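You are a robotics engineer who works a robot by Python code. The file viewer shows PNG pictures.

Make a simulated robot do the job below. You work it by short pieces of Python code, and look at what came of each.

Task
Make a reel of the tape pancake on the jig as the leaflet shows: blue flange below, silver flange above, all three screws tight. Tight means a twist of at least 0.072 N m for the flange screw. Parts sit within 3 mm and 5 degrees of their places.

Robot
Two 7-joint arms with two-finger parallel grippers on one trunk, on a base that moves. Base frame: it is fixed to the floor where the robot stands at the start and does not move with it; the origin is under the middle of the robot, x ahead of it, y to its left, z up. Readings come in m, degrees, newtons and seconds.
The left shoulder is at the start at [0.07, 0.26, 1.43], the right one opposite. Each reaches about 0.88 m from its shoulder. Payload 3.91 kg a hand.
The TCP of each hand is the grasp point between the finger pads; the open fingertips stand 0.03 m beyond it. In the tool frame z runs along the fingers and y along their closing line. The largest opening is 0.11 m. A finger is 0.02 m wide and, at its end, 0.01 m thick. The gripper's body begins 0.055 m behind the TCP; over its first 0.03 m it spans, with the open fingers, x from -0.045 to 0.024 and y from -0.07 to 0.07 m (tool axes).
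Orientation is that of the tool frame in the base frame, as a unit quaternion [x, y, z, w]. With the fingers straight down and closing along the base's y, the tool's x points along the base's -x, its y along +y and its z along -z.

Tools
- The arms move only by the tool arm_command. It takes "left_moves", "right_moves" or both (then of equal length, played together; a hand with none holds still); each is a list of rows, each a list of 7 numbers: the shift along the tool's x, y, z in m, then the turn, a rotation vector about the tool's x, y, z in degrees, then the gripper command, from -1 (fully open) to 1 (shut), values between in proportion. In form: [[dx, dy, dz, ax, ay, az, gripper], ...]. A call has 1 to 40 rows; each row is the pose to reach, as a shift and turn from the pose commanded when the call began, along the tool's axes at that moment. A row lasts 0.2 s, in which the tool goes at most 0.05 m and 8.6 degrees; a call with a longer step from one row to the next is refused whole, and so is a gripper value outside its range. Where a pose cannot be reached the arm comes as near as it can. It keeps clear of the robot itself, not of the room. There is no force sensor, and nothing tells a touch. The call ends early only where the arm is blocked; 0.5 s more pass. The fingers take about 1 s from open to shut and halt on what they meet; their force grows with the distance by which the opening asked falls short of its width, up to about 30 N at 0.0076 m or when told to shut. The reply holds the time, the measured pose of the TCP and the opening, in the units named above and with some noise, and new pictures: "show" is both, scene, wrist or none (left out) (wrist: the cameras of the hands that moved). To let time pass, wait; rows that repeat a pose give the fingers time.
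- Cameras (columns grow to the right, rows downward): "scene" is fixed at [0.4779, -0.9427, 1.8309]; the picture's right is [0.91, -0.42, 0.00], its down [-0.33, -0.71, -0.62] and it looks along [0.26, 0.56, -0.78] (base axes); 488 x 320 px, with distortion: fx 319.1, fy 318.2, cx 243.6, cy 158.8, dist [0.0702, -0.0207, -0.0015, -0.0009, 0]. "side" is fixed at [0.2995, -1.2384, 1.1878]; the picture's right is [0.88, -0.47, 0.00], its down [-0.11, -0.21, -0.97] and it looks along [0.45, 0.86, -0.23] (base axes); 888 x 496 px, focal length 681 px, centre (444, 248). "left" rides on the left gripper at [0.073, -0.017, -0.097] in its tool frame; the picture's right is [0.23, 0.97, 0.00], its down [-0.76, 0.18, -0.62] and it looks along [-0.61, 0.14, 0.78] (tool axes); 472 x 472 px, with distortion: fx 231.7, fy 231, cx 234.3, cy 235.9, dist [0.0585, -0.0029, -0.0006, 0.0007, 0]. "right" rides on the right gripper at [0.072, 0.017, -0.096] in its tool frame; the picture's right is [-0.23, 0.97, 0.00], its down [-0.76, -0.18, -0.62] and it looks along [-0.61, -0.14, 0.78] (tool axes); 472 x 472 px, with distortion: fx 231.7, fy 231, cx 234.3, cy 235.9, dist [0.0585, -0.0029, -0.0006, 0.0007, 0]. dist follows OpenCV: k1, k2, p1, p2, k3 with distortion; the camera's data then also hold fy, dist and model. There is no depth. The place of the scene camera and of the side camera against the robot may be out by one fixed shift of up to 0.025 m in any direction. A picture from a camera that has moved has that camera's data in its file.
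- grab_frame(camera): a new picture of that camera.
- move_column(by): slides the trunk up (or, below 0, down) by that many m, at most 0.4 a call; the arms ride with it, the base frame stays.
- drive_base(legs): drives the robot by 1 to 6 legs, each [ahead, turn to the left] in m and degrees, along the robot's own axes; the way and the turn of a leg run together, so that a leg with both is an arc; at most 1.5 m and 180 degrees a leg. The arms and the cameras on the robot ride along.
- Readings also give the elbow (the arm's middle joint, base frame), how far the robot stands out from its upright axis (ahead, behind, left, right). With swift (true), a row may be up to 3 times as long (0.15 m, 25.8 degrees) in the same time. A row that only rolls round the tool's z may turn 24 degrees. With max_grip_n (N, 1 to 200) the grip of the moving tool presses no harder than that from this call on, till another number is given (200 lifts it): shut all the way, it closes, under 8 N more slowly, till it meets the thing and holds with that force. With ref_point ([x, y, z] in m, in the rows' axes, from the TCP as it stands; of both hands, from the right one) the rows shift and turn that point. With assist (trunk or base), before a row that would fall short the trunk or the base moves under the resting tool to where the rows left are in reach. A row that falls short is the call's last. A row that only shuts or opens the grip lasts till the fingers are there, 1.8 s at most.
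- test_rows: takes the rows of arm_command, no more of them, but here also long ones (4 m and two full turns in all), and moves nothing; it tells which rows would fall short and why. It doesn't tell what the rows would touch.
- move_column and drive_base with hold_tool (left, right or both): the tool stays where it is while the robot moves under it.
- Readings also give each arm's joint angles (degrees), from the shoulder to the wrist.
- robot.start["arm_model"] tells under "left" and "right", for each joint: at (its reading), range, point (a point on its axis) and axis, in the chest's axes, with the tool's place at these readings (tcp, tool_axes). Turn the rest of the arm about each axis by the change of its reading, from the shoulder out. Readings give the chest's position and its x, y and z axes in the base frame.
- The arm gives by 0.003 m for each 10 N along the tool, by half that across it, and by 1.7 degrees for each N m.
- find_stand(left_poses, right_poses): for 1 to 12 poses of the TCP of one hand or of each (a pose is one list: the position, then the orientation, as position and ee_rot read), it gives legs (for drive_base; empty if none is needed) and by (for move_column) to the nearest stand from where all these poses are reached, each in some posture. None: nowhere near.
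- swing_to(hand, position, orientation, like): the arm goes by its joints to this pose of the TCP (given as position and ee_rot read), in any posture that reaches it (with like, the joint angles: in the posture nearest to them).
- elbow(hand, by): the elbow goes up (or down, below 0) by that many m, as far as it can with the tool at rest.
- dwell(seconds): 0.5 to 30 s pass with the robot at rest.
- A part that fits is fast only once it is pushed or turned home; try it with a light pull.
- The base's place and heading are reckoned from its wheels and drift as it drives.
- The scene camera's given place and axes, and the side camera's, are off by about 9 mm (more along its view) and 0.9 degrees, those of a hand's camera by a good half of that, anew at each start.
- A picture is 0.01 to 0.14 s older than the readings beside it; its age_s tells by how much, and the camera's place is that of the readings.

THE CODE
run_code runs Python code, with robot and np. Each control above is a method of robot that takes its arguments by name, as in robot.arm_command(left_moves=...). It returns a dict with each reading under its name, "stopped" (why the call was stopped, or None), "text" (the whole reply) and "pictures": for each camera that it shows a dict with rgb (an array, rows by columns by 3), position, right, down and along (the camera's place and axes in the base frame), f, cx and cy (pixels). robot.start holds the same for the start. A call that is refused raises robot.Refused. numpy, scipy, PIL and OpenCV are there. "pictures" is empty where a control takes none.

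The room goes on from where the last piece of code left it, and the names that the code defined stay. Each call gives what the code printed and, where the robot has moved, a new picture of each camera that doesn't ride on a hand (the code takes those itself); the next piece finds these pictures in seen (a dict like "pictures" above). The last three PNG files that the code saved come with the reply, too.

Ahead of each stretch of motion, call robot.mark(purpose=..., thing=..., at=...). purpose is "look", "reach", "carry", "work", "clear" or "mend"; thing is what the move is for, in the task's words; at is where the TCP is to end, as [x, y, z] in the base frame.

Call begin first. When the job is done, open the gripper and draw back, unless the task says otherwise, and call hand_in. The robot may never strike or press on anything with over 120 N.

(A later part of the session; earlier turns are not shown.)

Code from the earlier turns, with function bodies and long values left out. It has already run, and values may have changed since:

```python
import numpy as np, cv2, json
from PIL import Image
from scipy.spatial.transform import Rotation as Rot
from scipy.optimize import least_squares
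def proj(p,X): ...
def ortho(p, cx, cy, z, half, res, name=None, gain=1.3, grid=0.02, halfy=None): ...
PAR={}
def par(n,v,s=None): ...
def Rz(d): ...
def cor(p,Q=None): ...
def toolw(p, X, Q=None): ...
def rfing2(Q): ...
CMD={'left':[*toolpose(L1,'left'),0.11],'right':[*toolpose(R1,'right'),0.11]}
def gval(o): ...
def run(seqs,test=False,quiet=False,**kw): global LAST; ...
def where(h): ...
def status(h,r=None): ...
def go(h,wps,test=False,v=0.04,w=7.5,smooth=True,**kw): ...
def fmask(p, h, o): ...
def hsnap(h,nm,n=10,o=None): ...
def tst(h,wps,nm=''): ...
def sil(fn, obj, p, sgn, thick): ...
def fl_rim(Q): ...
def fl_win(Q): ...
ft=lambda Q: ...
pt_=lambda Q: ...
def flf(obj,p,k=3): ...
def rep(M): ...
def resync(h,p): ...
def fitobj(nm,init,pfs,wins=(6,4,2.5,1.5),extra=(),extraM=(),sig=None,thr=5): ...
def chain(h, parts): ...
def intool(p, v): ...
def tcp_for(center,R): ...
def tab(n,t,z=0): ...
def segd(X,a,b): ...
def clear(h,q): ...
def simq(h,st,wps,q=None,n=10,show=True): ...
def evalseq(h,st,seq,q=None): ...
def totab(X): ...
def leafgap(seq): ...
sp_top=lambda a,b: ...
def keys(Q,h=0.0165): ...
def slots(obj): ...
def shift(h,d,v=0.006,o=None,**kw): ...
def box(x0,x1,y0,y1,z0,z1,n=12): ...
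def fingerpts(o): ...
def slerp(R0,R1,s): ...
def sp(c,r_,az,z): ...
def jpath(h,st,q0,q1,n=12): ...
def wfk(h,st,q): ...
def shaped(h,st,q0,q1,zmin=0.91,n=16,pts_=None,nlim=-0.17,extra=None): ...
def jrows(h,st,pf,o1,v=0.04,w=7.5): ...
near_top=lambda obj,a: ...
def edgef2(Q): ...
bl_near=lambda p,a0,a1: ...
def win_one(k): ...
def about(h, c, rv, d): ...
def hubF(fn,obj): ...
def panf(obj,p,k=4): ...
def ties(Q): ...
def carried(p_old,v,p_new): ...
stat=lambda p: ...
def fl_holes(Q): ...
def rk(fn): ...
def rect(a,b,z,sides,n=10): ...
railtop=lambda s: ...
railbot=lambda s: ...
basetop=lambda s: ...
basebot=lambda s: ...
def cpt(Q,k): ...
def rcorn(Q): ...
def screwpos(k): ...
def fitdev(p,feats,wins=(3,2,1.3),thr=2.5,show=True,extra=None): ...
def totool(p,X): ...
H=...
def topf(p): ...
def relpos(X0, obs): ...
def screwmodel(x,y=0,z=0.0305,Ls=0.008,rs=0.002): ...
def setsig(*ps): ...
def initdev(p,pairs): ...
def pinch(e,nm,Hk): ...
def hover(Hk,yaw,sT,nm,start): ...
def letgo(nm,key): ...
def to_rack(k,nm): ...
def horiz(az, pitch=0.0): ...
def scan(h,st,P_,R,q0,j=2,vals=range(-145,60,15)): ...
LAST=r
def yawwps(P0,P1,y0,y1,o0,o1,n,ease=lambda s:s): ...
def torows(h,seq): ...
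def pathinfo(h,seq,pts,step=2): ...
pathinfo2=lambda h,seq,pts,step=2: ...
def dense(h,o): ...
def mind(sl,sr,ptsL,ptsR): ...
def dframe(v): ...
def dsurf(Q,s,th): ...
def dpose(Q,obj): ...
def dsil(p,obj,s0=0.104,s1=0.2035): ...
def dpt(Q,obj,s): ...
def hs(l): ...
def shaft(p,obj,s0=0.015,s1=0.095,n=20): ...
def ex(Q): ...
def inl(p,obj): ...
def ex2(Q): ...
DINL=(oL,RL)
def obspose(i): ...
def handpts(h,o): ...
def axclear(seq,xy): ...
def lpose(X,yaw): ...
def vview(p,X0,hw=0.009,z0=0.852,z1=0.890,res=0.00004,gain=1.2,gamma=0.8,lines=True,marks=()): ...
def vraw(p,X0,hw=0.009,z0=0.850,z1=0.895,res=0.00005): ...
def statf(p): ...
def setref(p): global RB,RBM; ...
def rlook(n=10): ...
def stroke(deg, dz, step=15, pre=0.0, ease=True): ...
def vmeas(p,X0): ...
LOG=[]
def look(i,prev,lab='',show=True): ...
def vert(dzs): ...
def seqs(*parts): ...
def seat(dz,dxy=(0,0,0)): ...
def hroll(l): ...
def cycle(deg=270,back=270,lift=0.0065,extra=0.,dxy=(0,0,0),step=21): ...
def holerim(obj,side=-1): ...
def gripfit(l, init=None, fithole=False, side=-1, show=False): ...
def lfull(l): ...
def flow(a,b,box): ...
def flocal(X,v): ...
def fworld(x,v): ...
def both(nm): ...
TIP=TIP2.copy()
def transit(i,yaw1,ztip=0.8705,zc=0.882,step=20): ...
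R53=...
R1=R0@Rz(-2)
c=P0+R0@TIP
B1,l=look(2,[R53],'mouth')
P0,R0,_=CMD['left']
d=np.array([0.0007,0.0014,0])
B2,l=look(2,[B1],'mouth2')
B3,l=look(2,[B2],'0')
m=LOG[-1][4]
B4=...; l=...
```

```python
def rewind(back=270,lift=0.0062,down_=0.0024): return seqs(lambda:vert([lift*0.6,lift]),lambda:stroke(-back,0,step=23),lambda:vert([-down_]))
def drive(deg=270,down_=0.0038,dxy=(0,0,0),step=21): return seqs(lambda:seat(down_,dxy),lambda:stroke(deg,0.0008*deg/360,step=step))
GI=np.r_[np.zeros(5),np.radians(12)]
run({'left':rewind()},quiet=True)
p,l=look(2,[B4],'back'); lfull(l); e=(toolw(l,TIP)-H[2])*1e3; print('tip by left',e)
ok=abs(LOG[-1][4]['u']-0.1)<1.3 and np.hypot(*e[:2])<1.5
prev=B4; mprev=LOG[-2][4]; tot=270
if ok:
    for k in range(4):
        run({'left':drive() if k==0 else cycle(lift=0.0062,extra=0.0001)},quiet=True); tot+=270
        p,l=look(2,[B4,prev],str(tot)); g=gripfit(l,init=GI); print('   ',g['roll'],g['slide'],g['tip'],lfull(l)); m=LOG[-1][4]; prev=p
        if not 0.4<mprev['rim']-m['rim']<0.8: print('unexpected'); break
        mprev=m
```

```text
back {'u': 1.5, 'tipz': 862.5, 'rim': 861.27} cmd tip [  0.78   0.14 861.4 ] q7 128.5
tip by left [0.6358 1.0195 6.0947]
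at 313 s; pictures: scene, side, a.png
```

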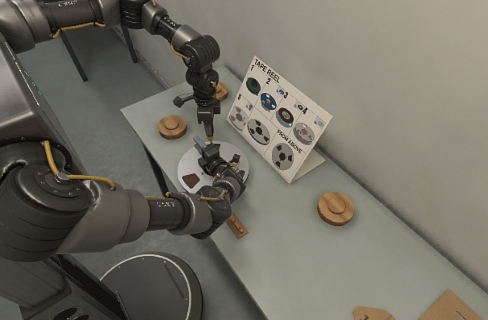

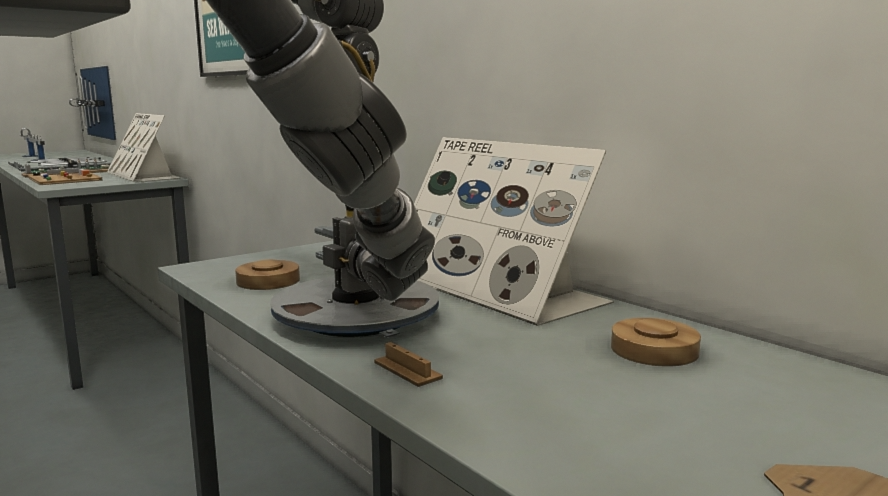

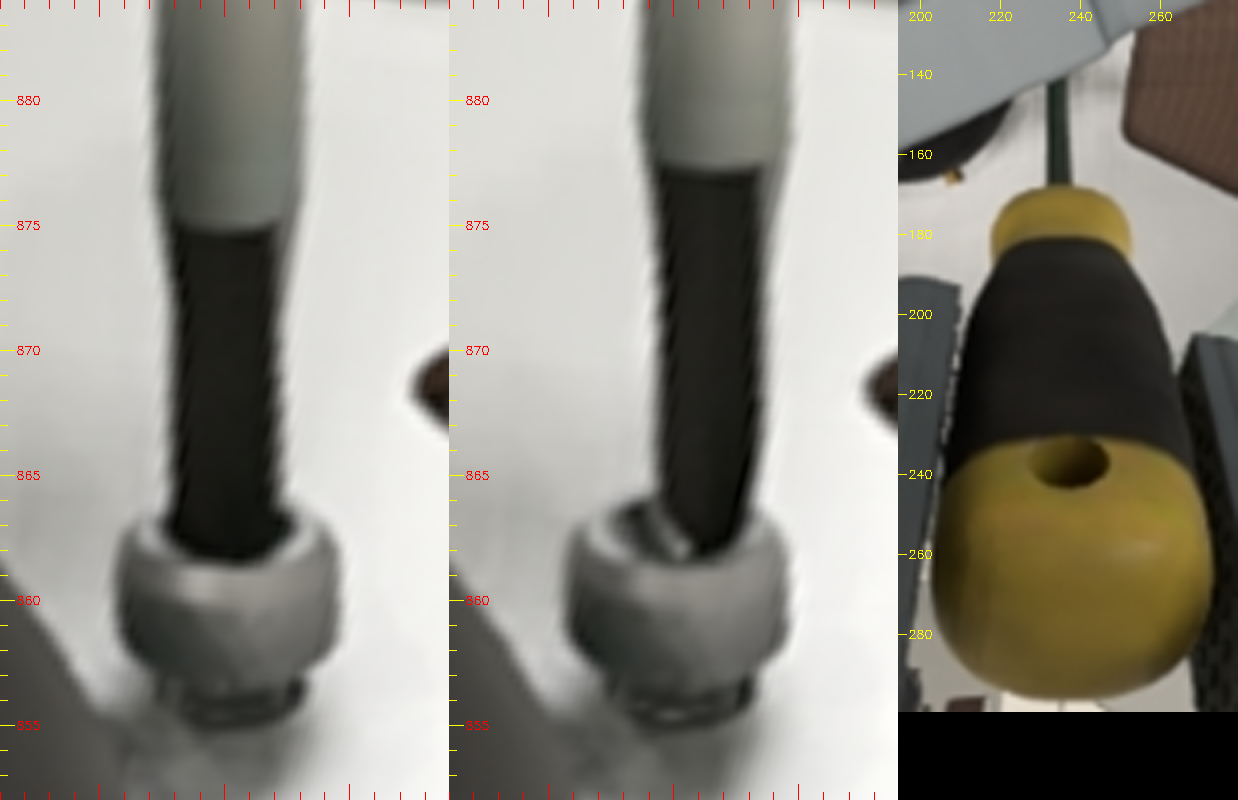

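```python
for k in range(4):
    run({'left':drive(dxy=(-0.0004,-0.0005,0)) if k==0 else cycle(lift=0.0062,extra=0.0001)},quiet=True); tot+=270
    p,l=look(2,[B4,prev],str(tot)); g=gripfit(l,init=GI); print('   ',g['roll'],g['slide'],g['tip'],lfull(l)); m=LOG[-1][4]; prev=p
    if not 0.4<mprev['rim']-m['rim']<0.8: print('unexpected'); break
    mprev=m
```

```text
540 {'u': -0.01, 'tipz': 859.53, 'rim': 860.81} cmd tip [  0.38  -0.36 857.  ] q7 -132.0
    11.4 1.2 [ -0.4  -2.2 175.6] [-0.08  0.13 -0.44]
810 {'u': 2.27, 'tipz': 861.88, 'rim': 860.2} cmd tip [  0.38  -0.36 856.3 ] q7 -132.8
    10.3 2.03 [ -0.8  -2.  174.7] [-0.47  0.15  0.17]
1080 {'u': 4.42, 'tipz': 861.66, 'rim': 859.75} cmd tip [  0.38  -0.36 855.6 ] q7 -131.8
    9.2 2.68 [ -2.6  -2.8 174. ] [-0.39  0.05  0.15]
1350 {'u': 1.5, 'tipz': 858.78, 'rim': 859.41} cmd tip [  0.38  -0.36 854.9 ] q7 -133.8
    8.4 2.14 [ -2.9   1.4 174.6] [-0.03  0.57 -0.26]
unexpected
at 338 s; pictures: scene, side, a.png
```

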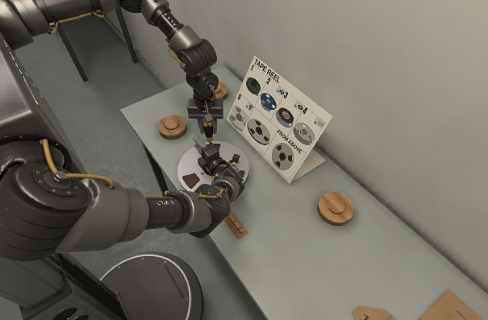

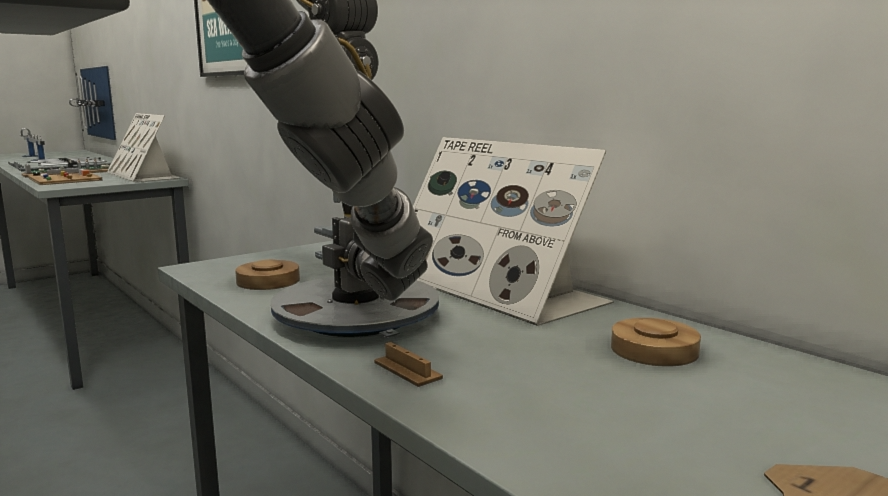

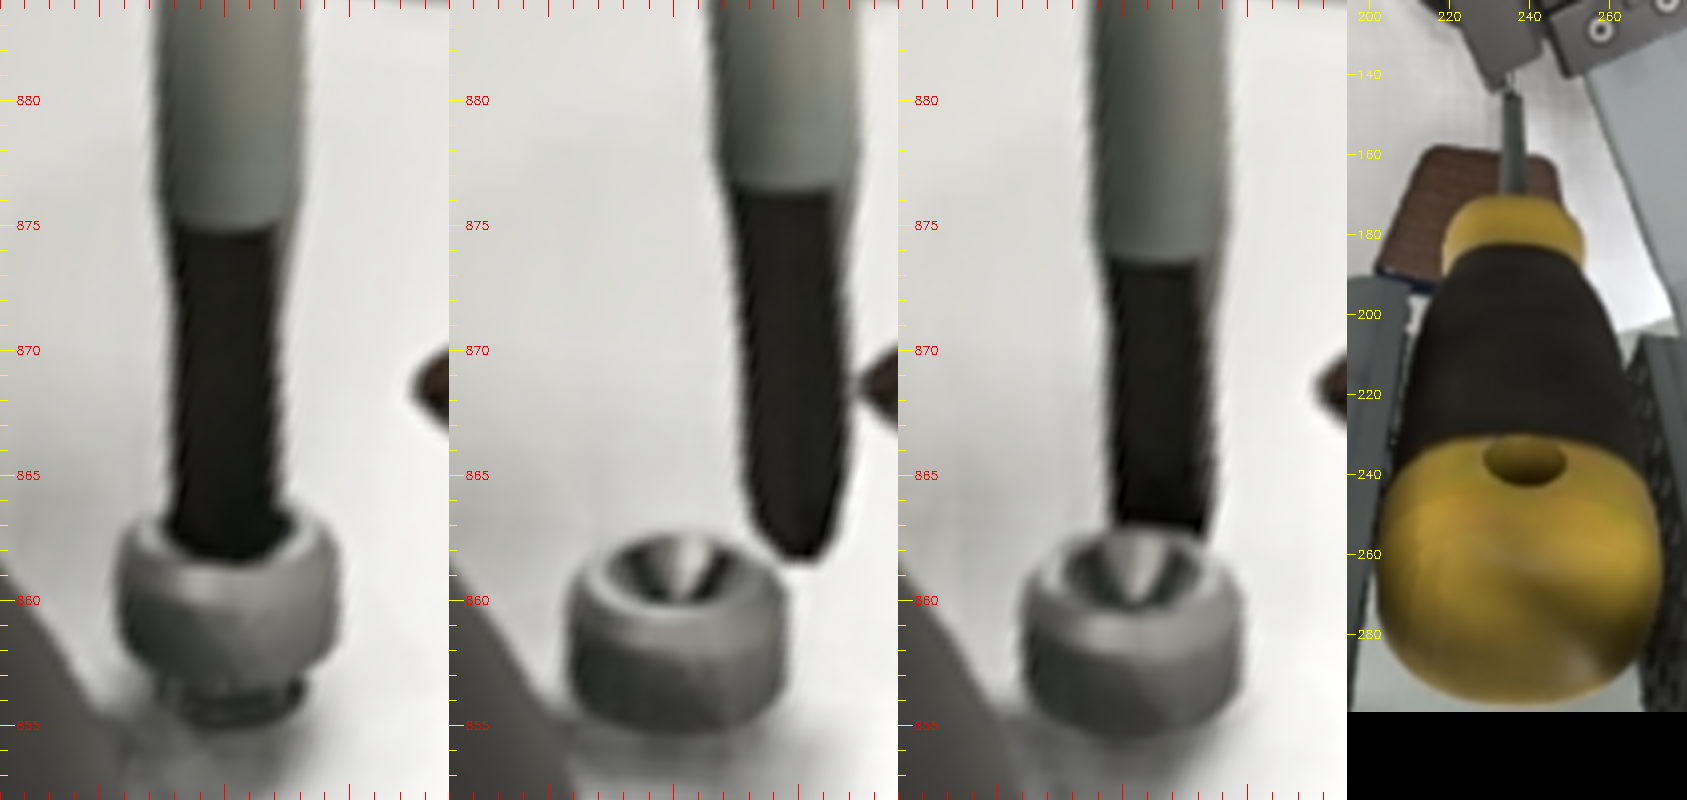

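```python
robot.mark(purpose='mend',thing='screwdriver',at=[0.691,-0.2017,1.042])
run({'left':seqs(lambda:vert([0.004,0.0085]),lambda:stroke(-270,0,step=23))},max_grip_n=30)
p,l=look(2,[prev],'clear'); g=gripfit(l,init=np.r_[0,0,0.002,0,0,np.radians(9)],show=True); print(g,lfull(l))
tipL=toolw(l,g['tip']/1e3+[0,0,0.0015]); print('tip by left',(tipL-H[2])*1e3)
Image.fromarray(hs([vview(p,H[2],res=0.00003,z0=0.850,z1=0.885,marks=[tipL]),ortho(cor(p),H[2][0],H[2][1],0.8605,0.008,0.00003,None,1.3,0.005)])).save('a.png')
B5=p; LB5=l
```

```text
left t 341.1 at [ 0.6914 -0.199   1.0415] read [ 0.6912 -0.2002  1.0415] off cmd mm [-0.8  2.1  0.5] deg [-0.14  0.16  0.1 ] open 0.0327 q [83.5, 10.7, -105.4, 85.8, -72.9, -5.0, 128.2] chest z 1.4297
clear {'u': 4.87, 'tipz': 864.48, 'rim': 859.8} cmd tip [  0.38  -0.36 863.4 ] q7 128.2
{'roll': 8.6, 'slide': 2.09, 'tip': array([ -3.9,   1.8, 174.6]), 'g': array([ 0.0008, -0.    ,  0.0021, -0.0132, -0.0254,  0.1504])} [-0.11  0.17  0.05]
tip by left [4.5312 1.3785 9.2593]
at 341 s; pictures: scene, side, b.png, a.png
```

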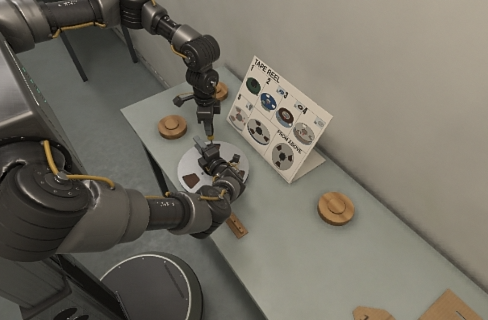

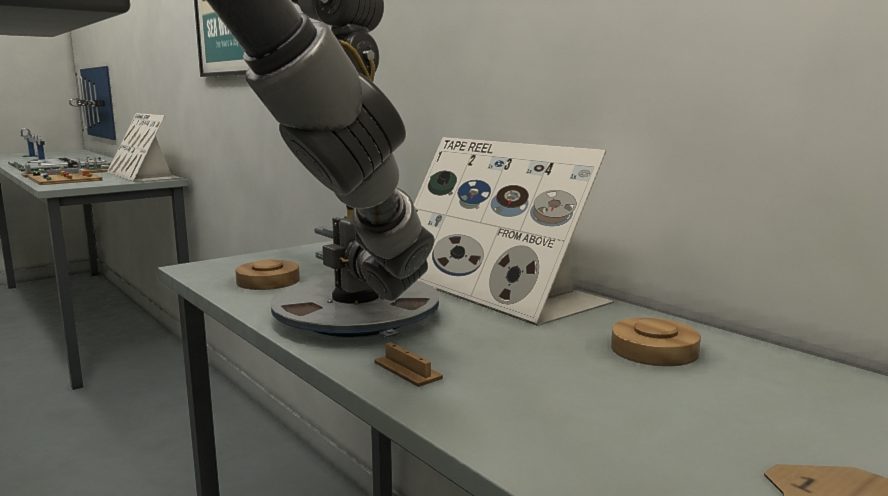

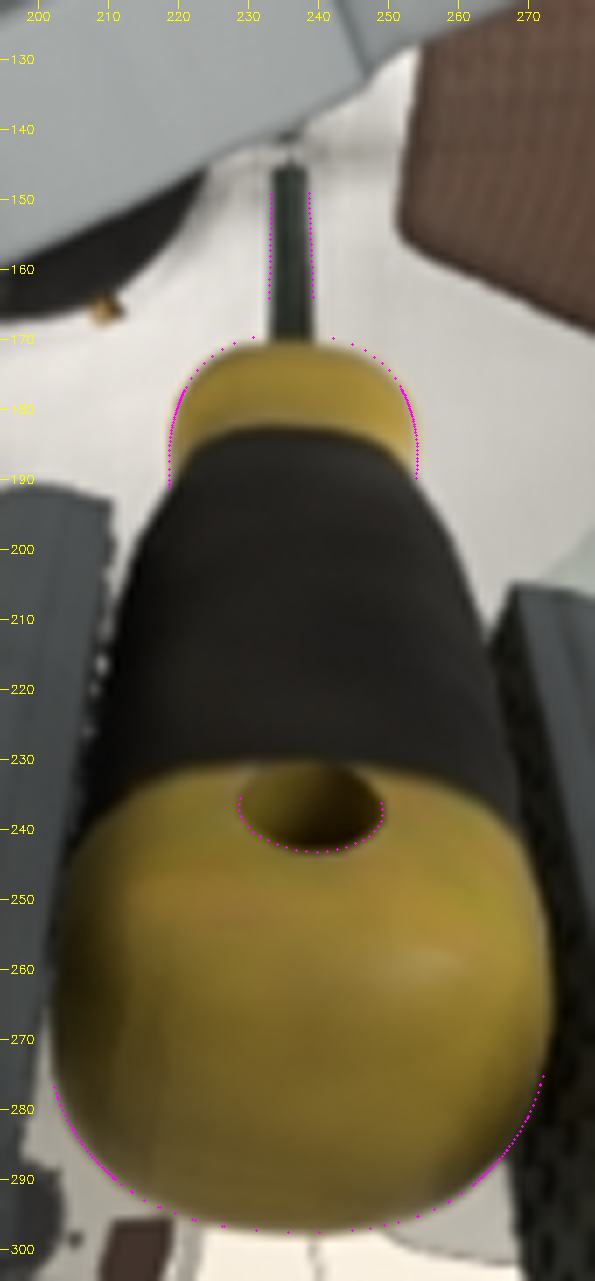

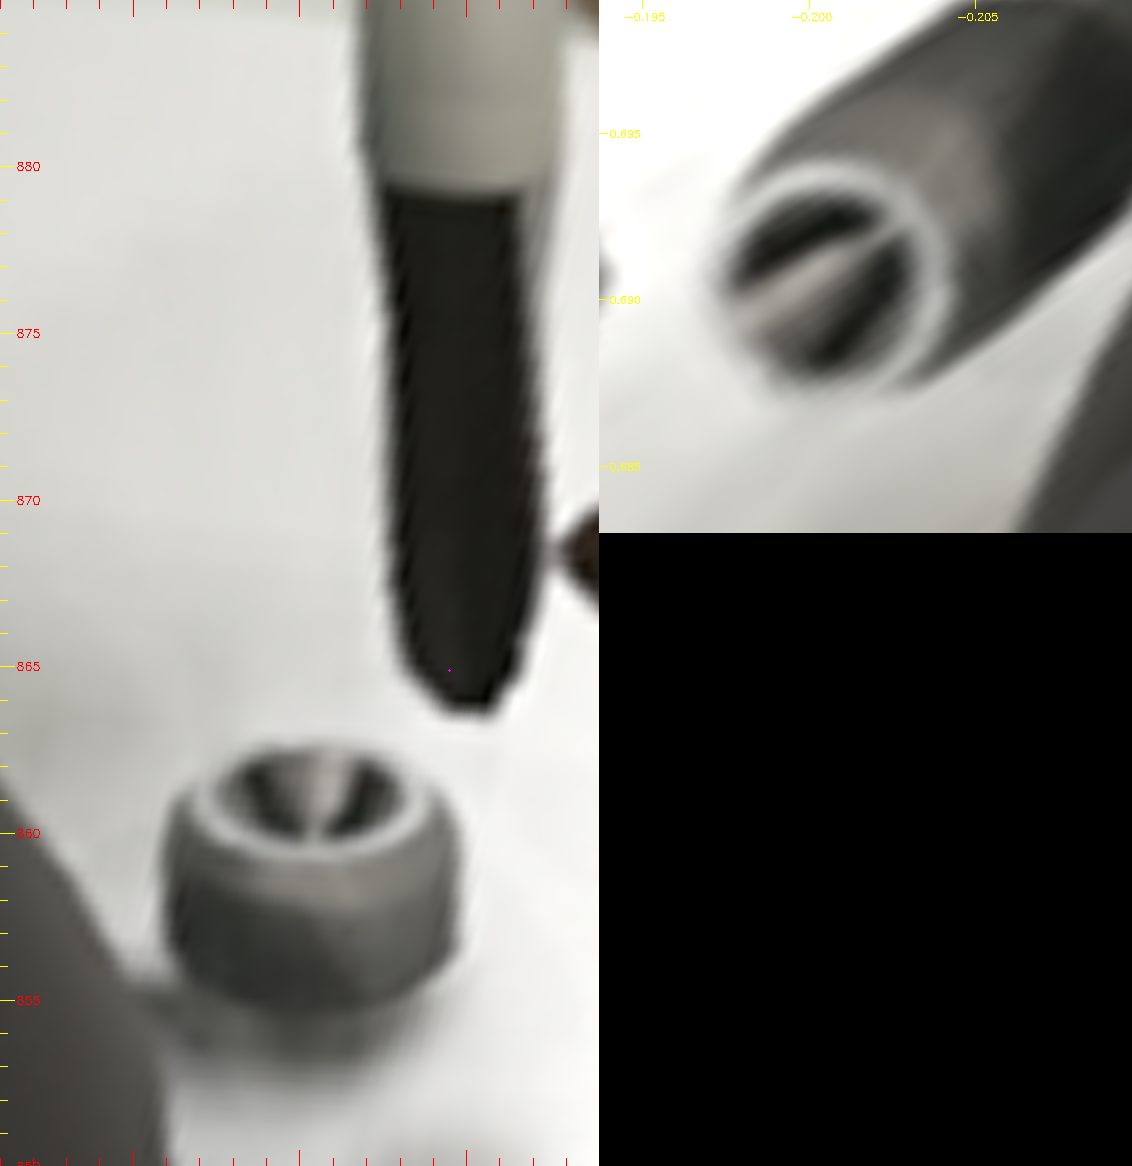

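```python
def tiploc(p,l,i,g):
    m=vmeas(p,H[i]); q=cor(p); d=np.r_[(H[i]-q['position'])[:2],0]; d/=np.linalg.norm(d); u=np.array([d[1],-d[0],0])
    Yp=np.r_[H[i][:2],0]+u*m['u']/1e3+[0,0,m['tipz']/1e3+0.0152]
    v=Yp-q['position']; v/=np.linalg.norm(v); T0=g['tip']/1e3+[0,0,0.0015]
    def f(X):
        w=X+[0,0,0.0152]-q['position']; r=(w-v*(w@v))/0.00015; t=(totool(l,X)-T0)/[0.001,0.0004,0.0004]; return np.r_[r,t]
    s=least_squares(f,toolw(l,T0),x_scale=1e-3); return s.x,totool(l,s.x),np.round(s.fun[3:],1)
for e in LOG:
    if e[0]==2 and e[1] in('mouth','mouth2','0','270','back','540','clear'):
        if not hasattr(e[3],'x'): fitdev(e[3],topf(e[3]),show=False)
        gg=gripfit(e[3],init=GI if e[1]!='clear' else np.r_[0,0,0.002,0,0,np.radians(9)]); X,T,r_=tiploc(e[2],e[3],2,gg); print(e[1],np.round((X-H[2])*1e3,1),np.round(T*1e3,1),r_)
```

```text
mouth [-1.  -1.9  6.9] [  0.4  -1.3 177.6] [-0.  -0.2  0.3]
mouth2 [0.2 0.4 6.5] [  0.4  -1.3 177.7] [-0.  -0.3  0.5]
0 [-0.   0.2  4.3] [  0.3  -1.3 177.8] [-0.3 -0.3  0.7]
270 [ 0.3 -0.3  3.8] [  0.2  -1.5 177.3] [-0.6 -0.2  0.3]
back [1.4 0.7 6.2] [ -0.5  -1.2 177.5] [ 0.3 -0.5  0.4]
540 [ 0.1 -0.2  3.1] [ -1.   -2.3 177.3] [-0.6 -0.3  0.4]
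clear [5.3 1.  8.9] [ -4.8   1.8 176.5] [-0.9 -0.   1. ]
at 341 s; pictures: none, as the robot has not moved
```

```python
TIP=np.array([-0.0048,0.0018,0.1765])
def ctip(): return CMD['left'][0]+CMD['left'][1]@TIP
print((ctip()-H[2])*1e3)
def totip(X,fr=(0.55,0.9,1.0),zfr=(0.2,0.6,1.0),roll=0.):
    P0,R0,_=CMD['left']; c=ctip(); out=[]
    for s,sz in zip(fr,zfr):
        R=R0@Rz(roll*s); out.append((np.r_[(c+(X-c)*s)[:2],c[2]+(X[2]-c[2])*sz]-R@TIP,R,0.))
    return out
def aim(i,prev,lab,gi):
    p,l=look(i,prev,lab); lag=lfull(l); g=gripfit(l,init=gi); X,T,r_=tiploc(p,l,i,g)
    print('    tip',np.round((X-H[i])*1e3,1),'in tool',np.round(T*1e3,1),'roll',g['roll'],'lag',lag,'open',LAST['left_opening']); return p,l,g,X,T
run({'left':totip(H[2]+[0.0009,0.0003,0.0045],roll=-5)},quiet=True)
B6,l,g,X,T=aim(2,[B5],'mouth3',g['g'])
```

```text
[6.2774 0.115  8.    ]
mouth3 {'u': 0.25, 'tipz': 862.1, 'rim': 859.47} cmd tip [  0.9   0.3 861. ] q7 134.0
    tip [-0.   0.4  5.6] in tool [ -4.4   1.6 176.6] roll 8.7 lag [-0.12  0.04 -0.22] open 0.0327
at 342 s; pictures: scene, side, a.png
```

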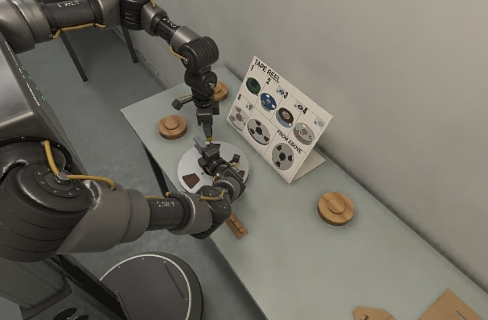

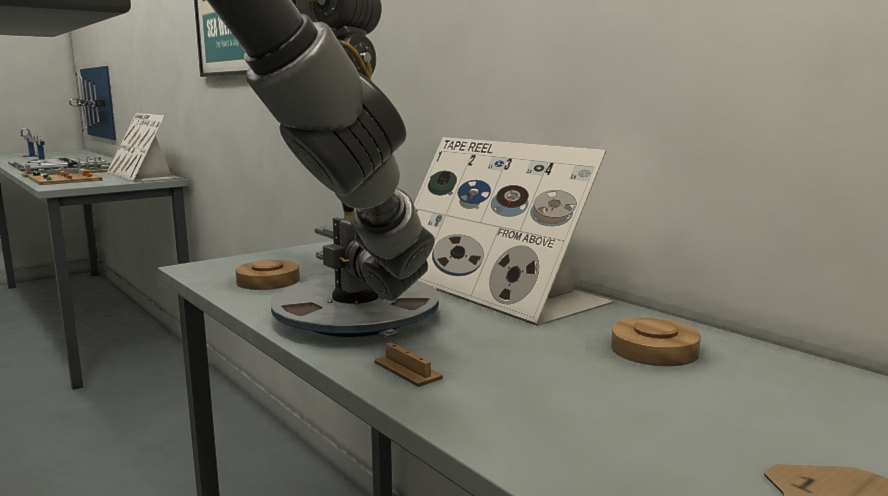

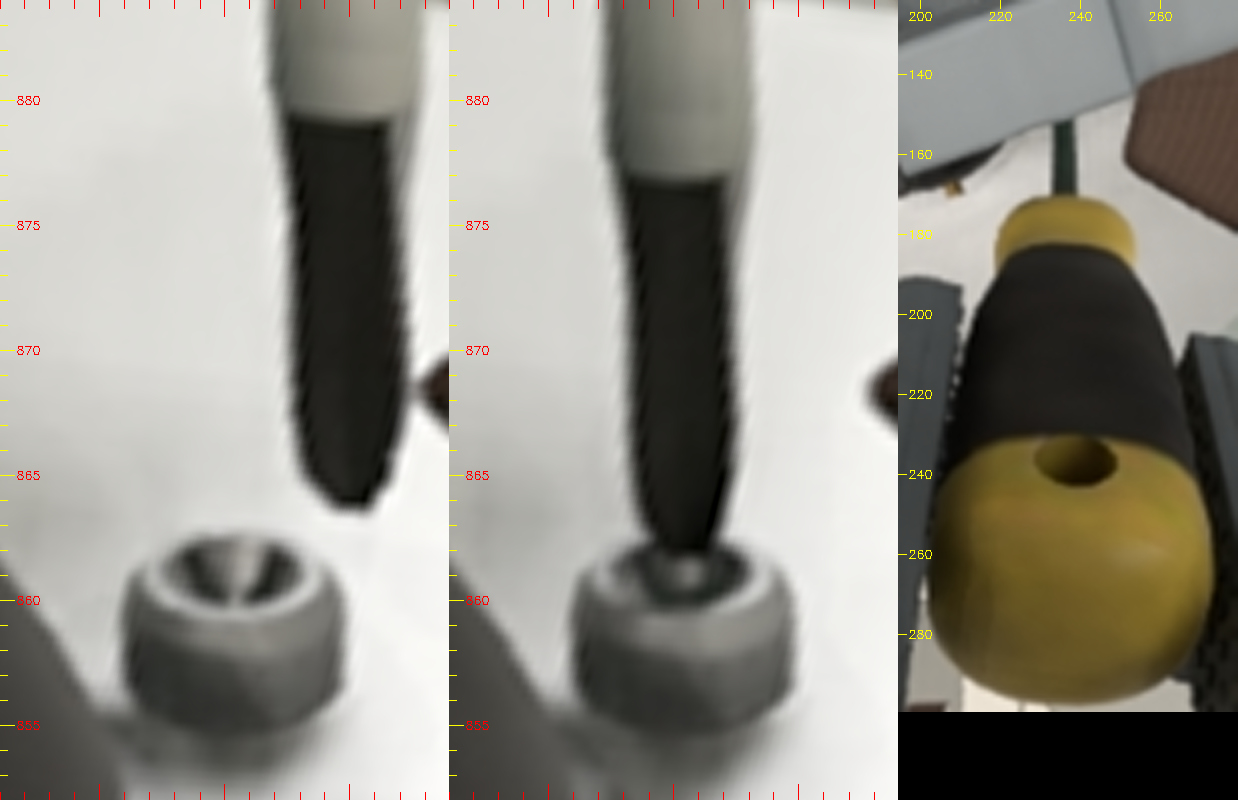

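```python
TIP=np.array([-0.0045,0.0017,0.1766])
run({'left':vert([-0.0025,-0.0042,-0.0052])},quiet=True)
B7,l,g,X,T=aim(2,[B6],'seated',g['g']); m=LOG[-1][4]
if m['rim']-m['tipz']>0.95:
    c=ctip(); R0=CMD['left'][1]; TN=np.array([0.0003,-0.0005,0.1766])
    run({'left':[(c-R0@(TIP+(TN-TIP)*s),R0,0.) for s in(0.3,0.7,1.0)]},quiet=True,max_grip_n=7); TIP=TN
    B8,l,g,X,T=aim(2,[B6,B7],'straight',np.r_[0,0,0.002,0,0,np.radians(9)])
```

```text
seated {'u': 0.1, 'tipz': 858.46, 'rim': 859.44} cmd tip [  0.58   0.31 855.7 ] q7 133.6
    tip [-0.2  0.4  1.9] in tool [ -4.2   1.5 176.4] roll 8.8 lag [-0.06  0.17 -0.17] open 0.0327
straight {'u': 0.35, 'tipz': 858.27, 'rim': 859.48} cmd tip [  0.58   0.31 855.7 ] q7 132.5
    tip [0.1 0.5 1.7] in tool [ -0.8  -0.1 176.3] roll 8.1 lag [-0.21  0.24 -0.13] open 0.0334
at 344 s; pictures: scene, side, a.png
```

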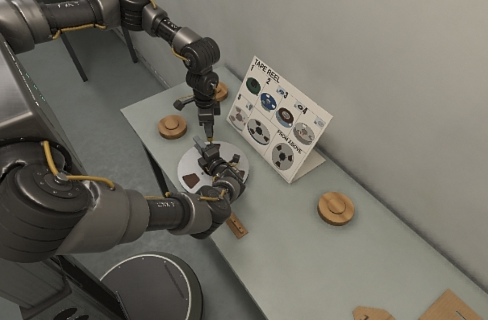

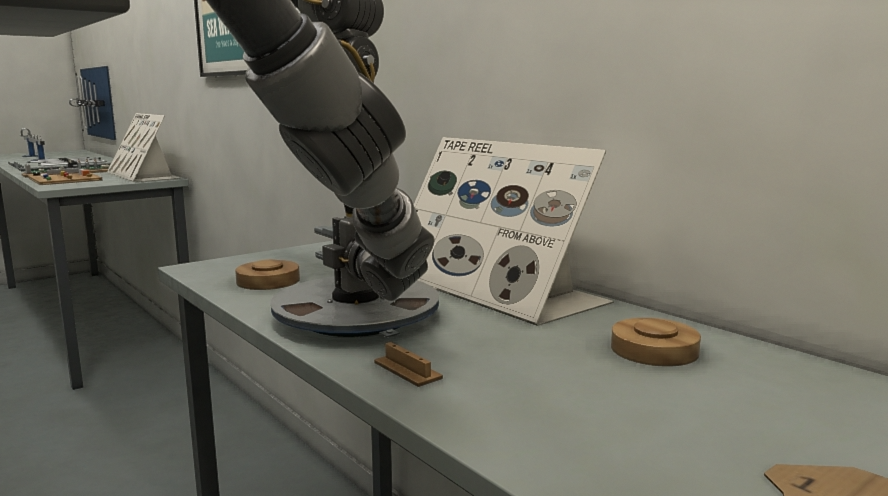

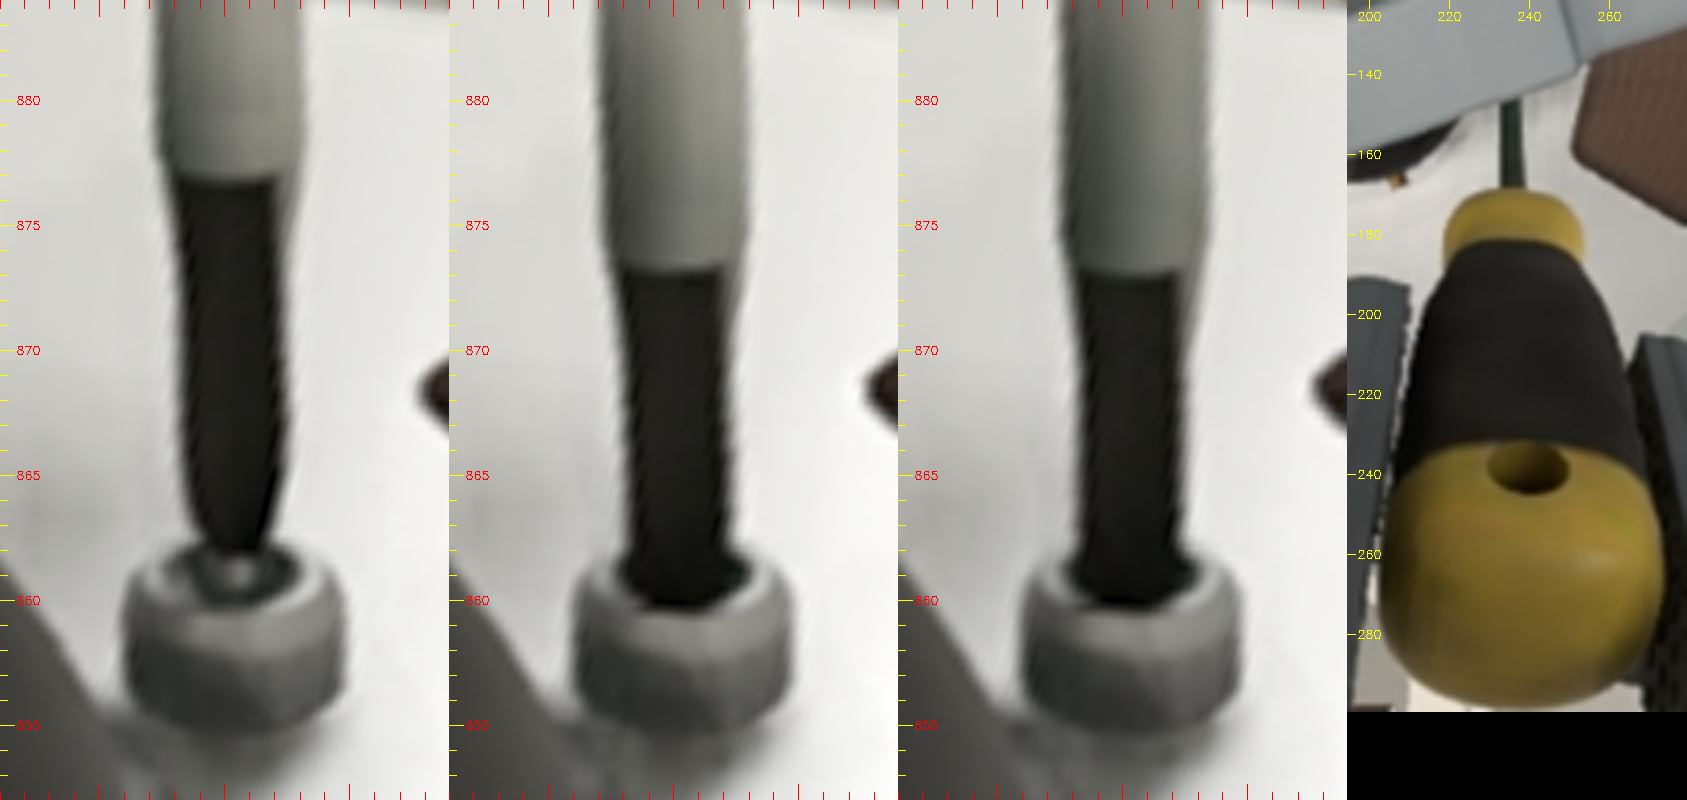

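```python
robot.mark(purpose='work',thing='far screw',at=[0.691,-0.2017,1.034])
c=ctip(); TIP=np.array([-0.0005,-0.0002,0.1763]); print((ctip()-c)*1e3)
run({'left':stroke(270,0.0006,step=21)},quiet=True,max_grip_n=30)
B9,l,g,X,T=aim(2,[B8],'1350',g['g']); m=LOG[-1][4]
if m['rim']-m['tipz']>0.95 and 0.45<859.48-m['rim']<0.75:
    run({'left':rewind(lift=0.0066,down_=0.0018)},quiet=True)
    B10,l,g,X,T=aim(2,[B8,B9],'back',g['g'])
```

```text
[ 0.8544 -0.0051  0.3   ]
1350 {'u': 0.12, 'tipz': 857.56, 'rim': 858.79} cmd tip [  1.44   0.31 855.4 ] q7 -127.4
    tip [ 0.4 -0.4  1.3] in tool [  0.5  -0.6 176.1] roll 7.6 lag [0.06 0.29 0.33] open 0.033
back {'u': 0.77, 'tipz': 861.19, 'rim': 858.73} cmd tip [  1.44   0.31 860.2 ] q7 133.6
    tip [1.  0.1 5. ] in tool [ -0.3  -0.3 176.2] roll 8.0 lag [-0.4   0.13  0.06] open 0.033
at 351 s; pictures: scene, side, a.png
```

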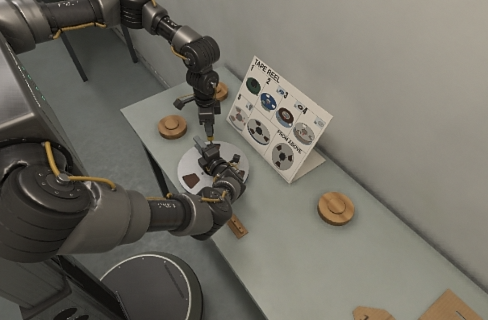

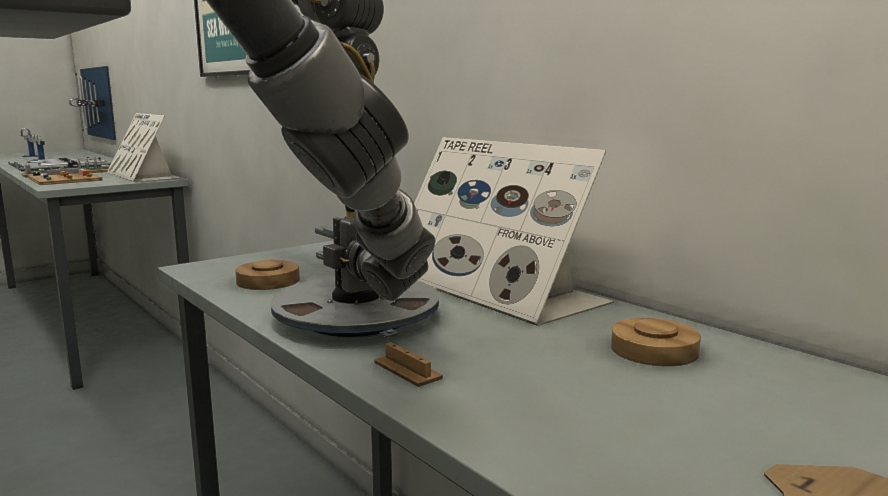

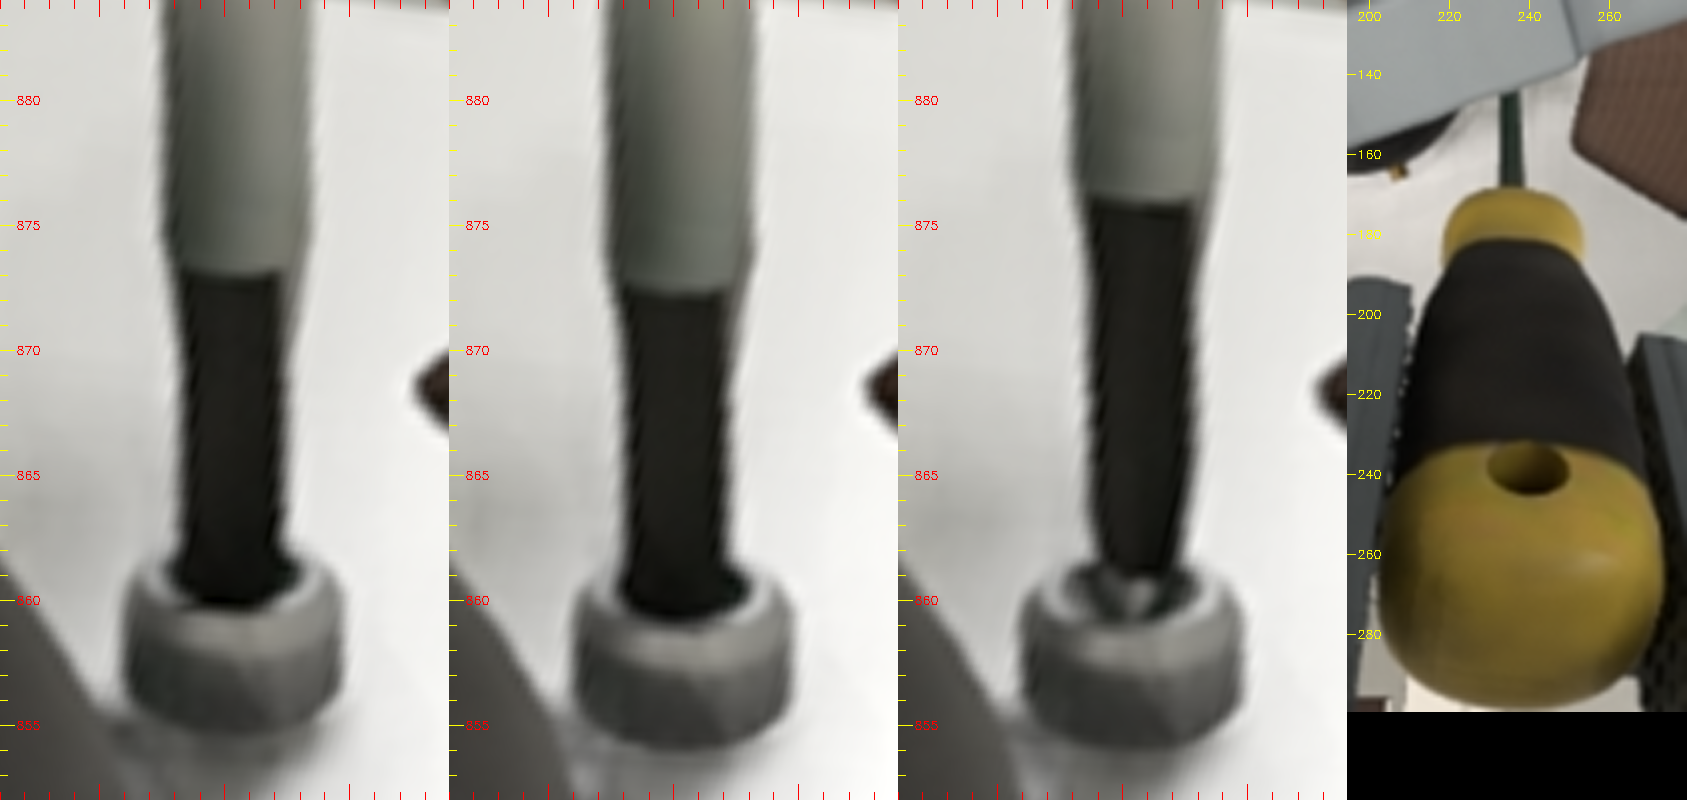

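```python
def finish(i,tot,prev,g0,first=120,stepd=25,maxd=265):
    hist=[prev]; done=0; r0=g0['roll']; gi=g0['g']; base=LOG[-1][4]['tipz']; d=first
    while True:
        run({'left':stroke(d,0.0008*d/360,step=20 if d>40 else 13)},quiet=True,max_grip_n=10); done+=d
        p,l,g,X,T=aim(i,hist[-2:],str(tot+done),gi); hist.append(p); m=LOG[-1][4]
        if g['roll']-r0>2.5: print('slips'); break
        if m['rim']-m['tipz']<0.9 or abs(m['u'])>1: print('tip not seated'); break
        if done+stepd>maxd: print('end of stroke'); break
        d=stepd
    return p,l,g,done
run({'left':seat(0.0052,(-0.0004,0,0))},quiet=True)
B11,l,g,X,T=aim(2,[B10],'seated',g['g']); m=LOG[-1][4]
if m['rim']-m['tipz']>0.9: B12,l,g,done=finish(2,1350,B11,g)
```

```text
seated {'u': 0.28, 'tipz': 857.52, 'rim': 858.89} cmd tip [  1.04   0.31 855.  ] q7 133.3
    tip [ 0.5 -0.1  1.3] in tool [ -0.6  -0.3 176.4] roll 8.1 lag [-0.03  0.29 -0.07] open 0.033
1470 {'u': 0.46, 'tipz': 857.37, 'rim': 858.72} cmd tip [  1.04   0.31 854.73] q7 21.5
    tip [0.  0.7 0.7] in tool [  0.6  -1.6 175.9] roll 7.3 lag [-0.25  0.5   0.5 ] open 0.0332
1495 {'u': 0.46, 'tipz': 857.32, 'rim': 858.64} cmd tip [  1.04   0.31 854.68] q7 -2.6
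    tip [0.6 0.  1.1] in tool [  0.5  -0.7 175.6] roll 6.5 lag [-0.25  0.47  0.29] open 0.0333
1520 {'u': 0.49, 'tipz': 857.29, 'rim': 858.47} cmd tip [  1.04   0.31 854.62] q7 -27.8
    tip [0.1 0.8 0.6] in tool [ -1.6  -0.5 176. ] roll 9.4 lag [-0.14  0.27  0.93] open 0.033
1545 {'u': 0.37, 'tipz': 857.3, 'rim': 858.41} cmd tip [  1.04   0.31 854.57] q7 -52.5
    tip [0.3 0.3 0.8] in tool [ -1.6  -0.5 175.5] roll 10.7 lag [-0.22  0.09  0.35] open 0.0336
slips
at 356 s; pictures: scene, side, a.png
```

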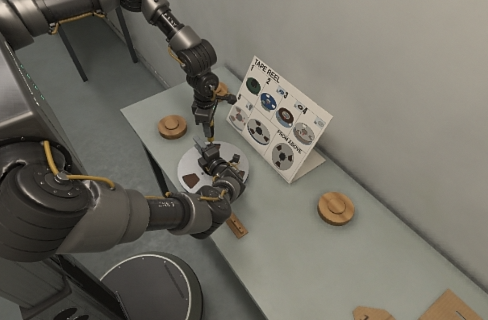

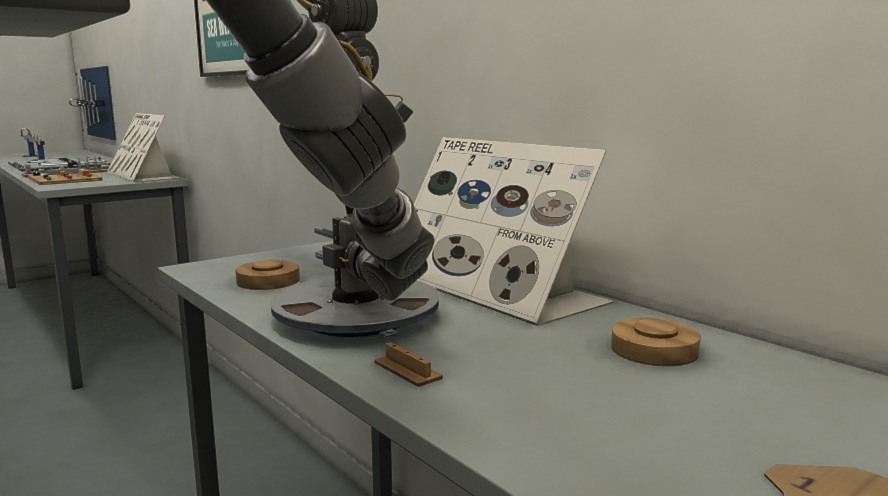

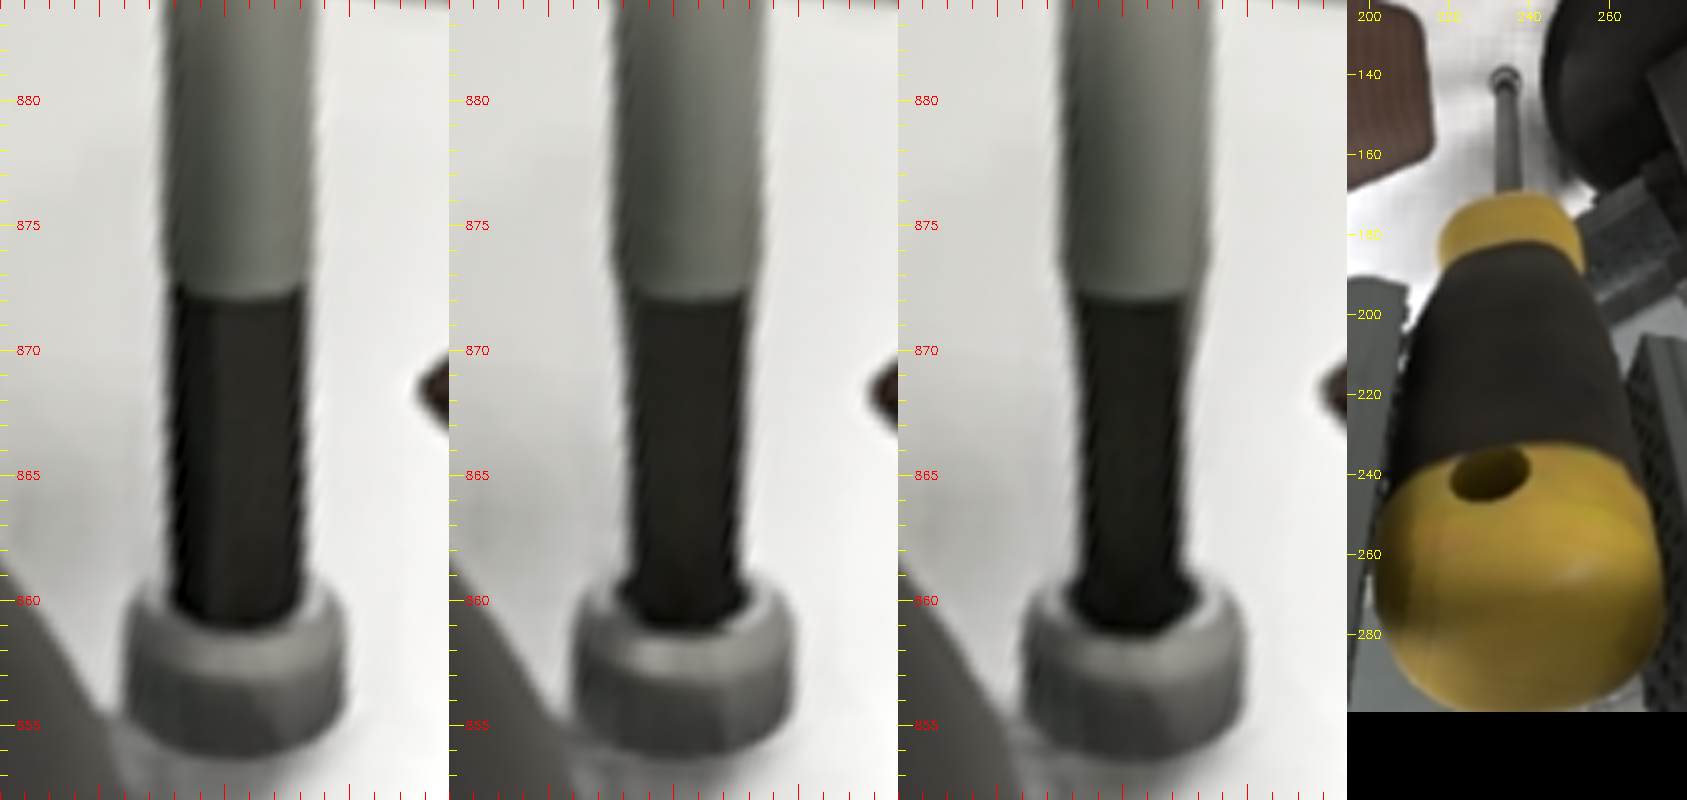

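```python
def gripscan(l,gi):
    best=None
    for r_ in range(-40,61,8):
        g=gi.copy(); g[5]=np.radians(r_)
        l2=dict(l); l2.pop('mask',None); par('g',g)
        R=DINL[1]@Rot.from_euler('z',g[5]).as_matrix(); 
        c=DINL[0]+DINL[1][:,2]*0.175+[g[0],g[1],-g[2]]
        th=np.radians(np.linspace(-10,10,7))+np.pi; X=dsurf(PAR,np.full(7,0.1935),th)@R.T+c-R[:,2]*0.175
        uv=proj(cor(l),toolw(l,X)); v=np.mean([l['rgb'][int(round(b)),int(round(a)),0] for a,b in uv])
        if best is None or v<best[0]: best=(v,g)
    return gripfit(l,init=best[1])
g=gripscan(l,g['g']); print(g)
run({'left':stroke(-2,0)},quiet=True)
B13,l,g,X,T=aim(2,[B12],'unwound',g['g'])
run({'left':vert([0.002,0.0036])},quiet=True)
B14,l,g,X,T=aim(2,[B12,B13],'eased',g['g']); print(B14['shift'])
```

```text
{'roll': 22.3, 'slide': 3.77, 'tip': array([ -1.6,  -0.4, 173. ]), 'g': array([ 0.001 , -0.0001,  0.0038, -0.0007, -0.0138,  0.3899])}
unwound {'u': 0.4, 'tipz': 857.28, 'rim': 858.49} cmd tip [  1.04   0.31 854.57] q7 -51.1
    tip [ 0.8 -0.4  1.2] in tool [ -0.6  -0.3 174.9] roll 22.4 lag [-0.18 -0.09 -0.31] open 0.0336
eased {'u': 0.4, 'tipz': 858.31, 'rim': 858.37} cmd tip [  1.04   0.31 858.17] q7 -51.0
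    tip [ 1.  -0.5  2.3] in tool [ -0.5  -0.2 175.1] roll 22.4 lag [-0.19  0.06 -0.28] open 0.0336
[ 0.41 -0.29  0.05  0.38 -0.59  0.22]
at 357 s; pictures: scene, side, a.png
```

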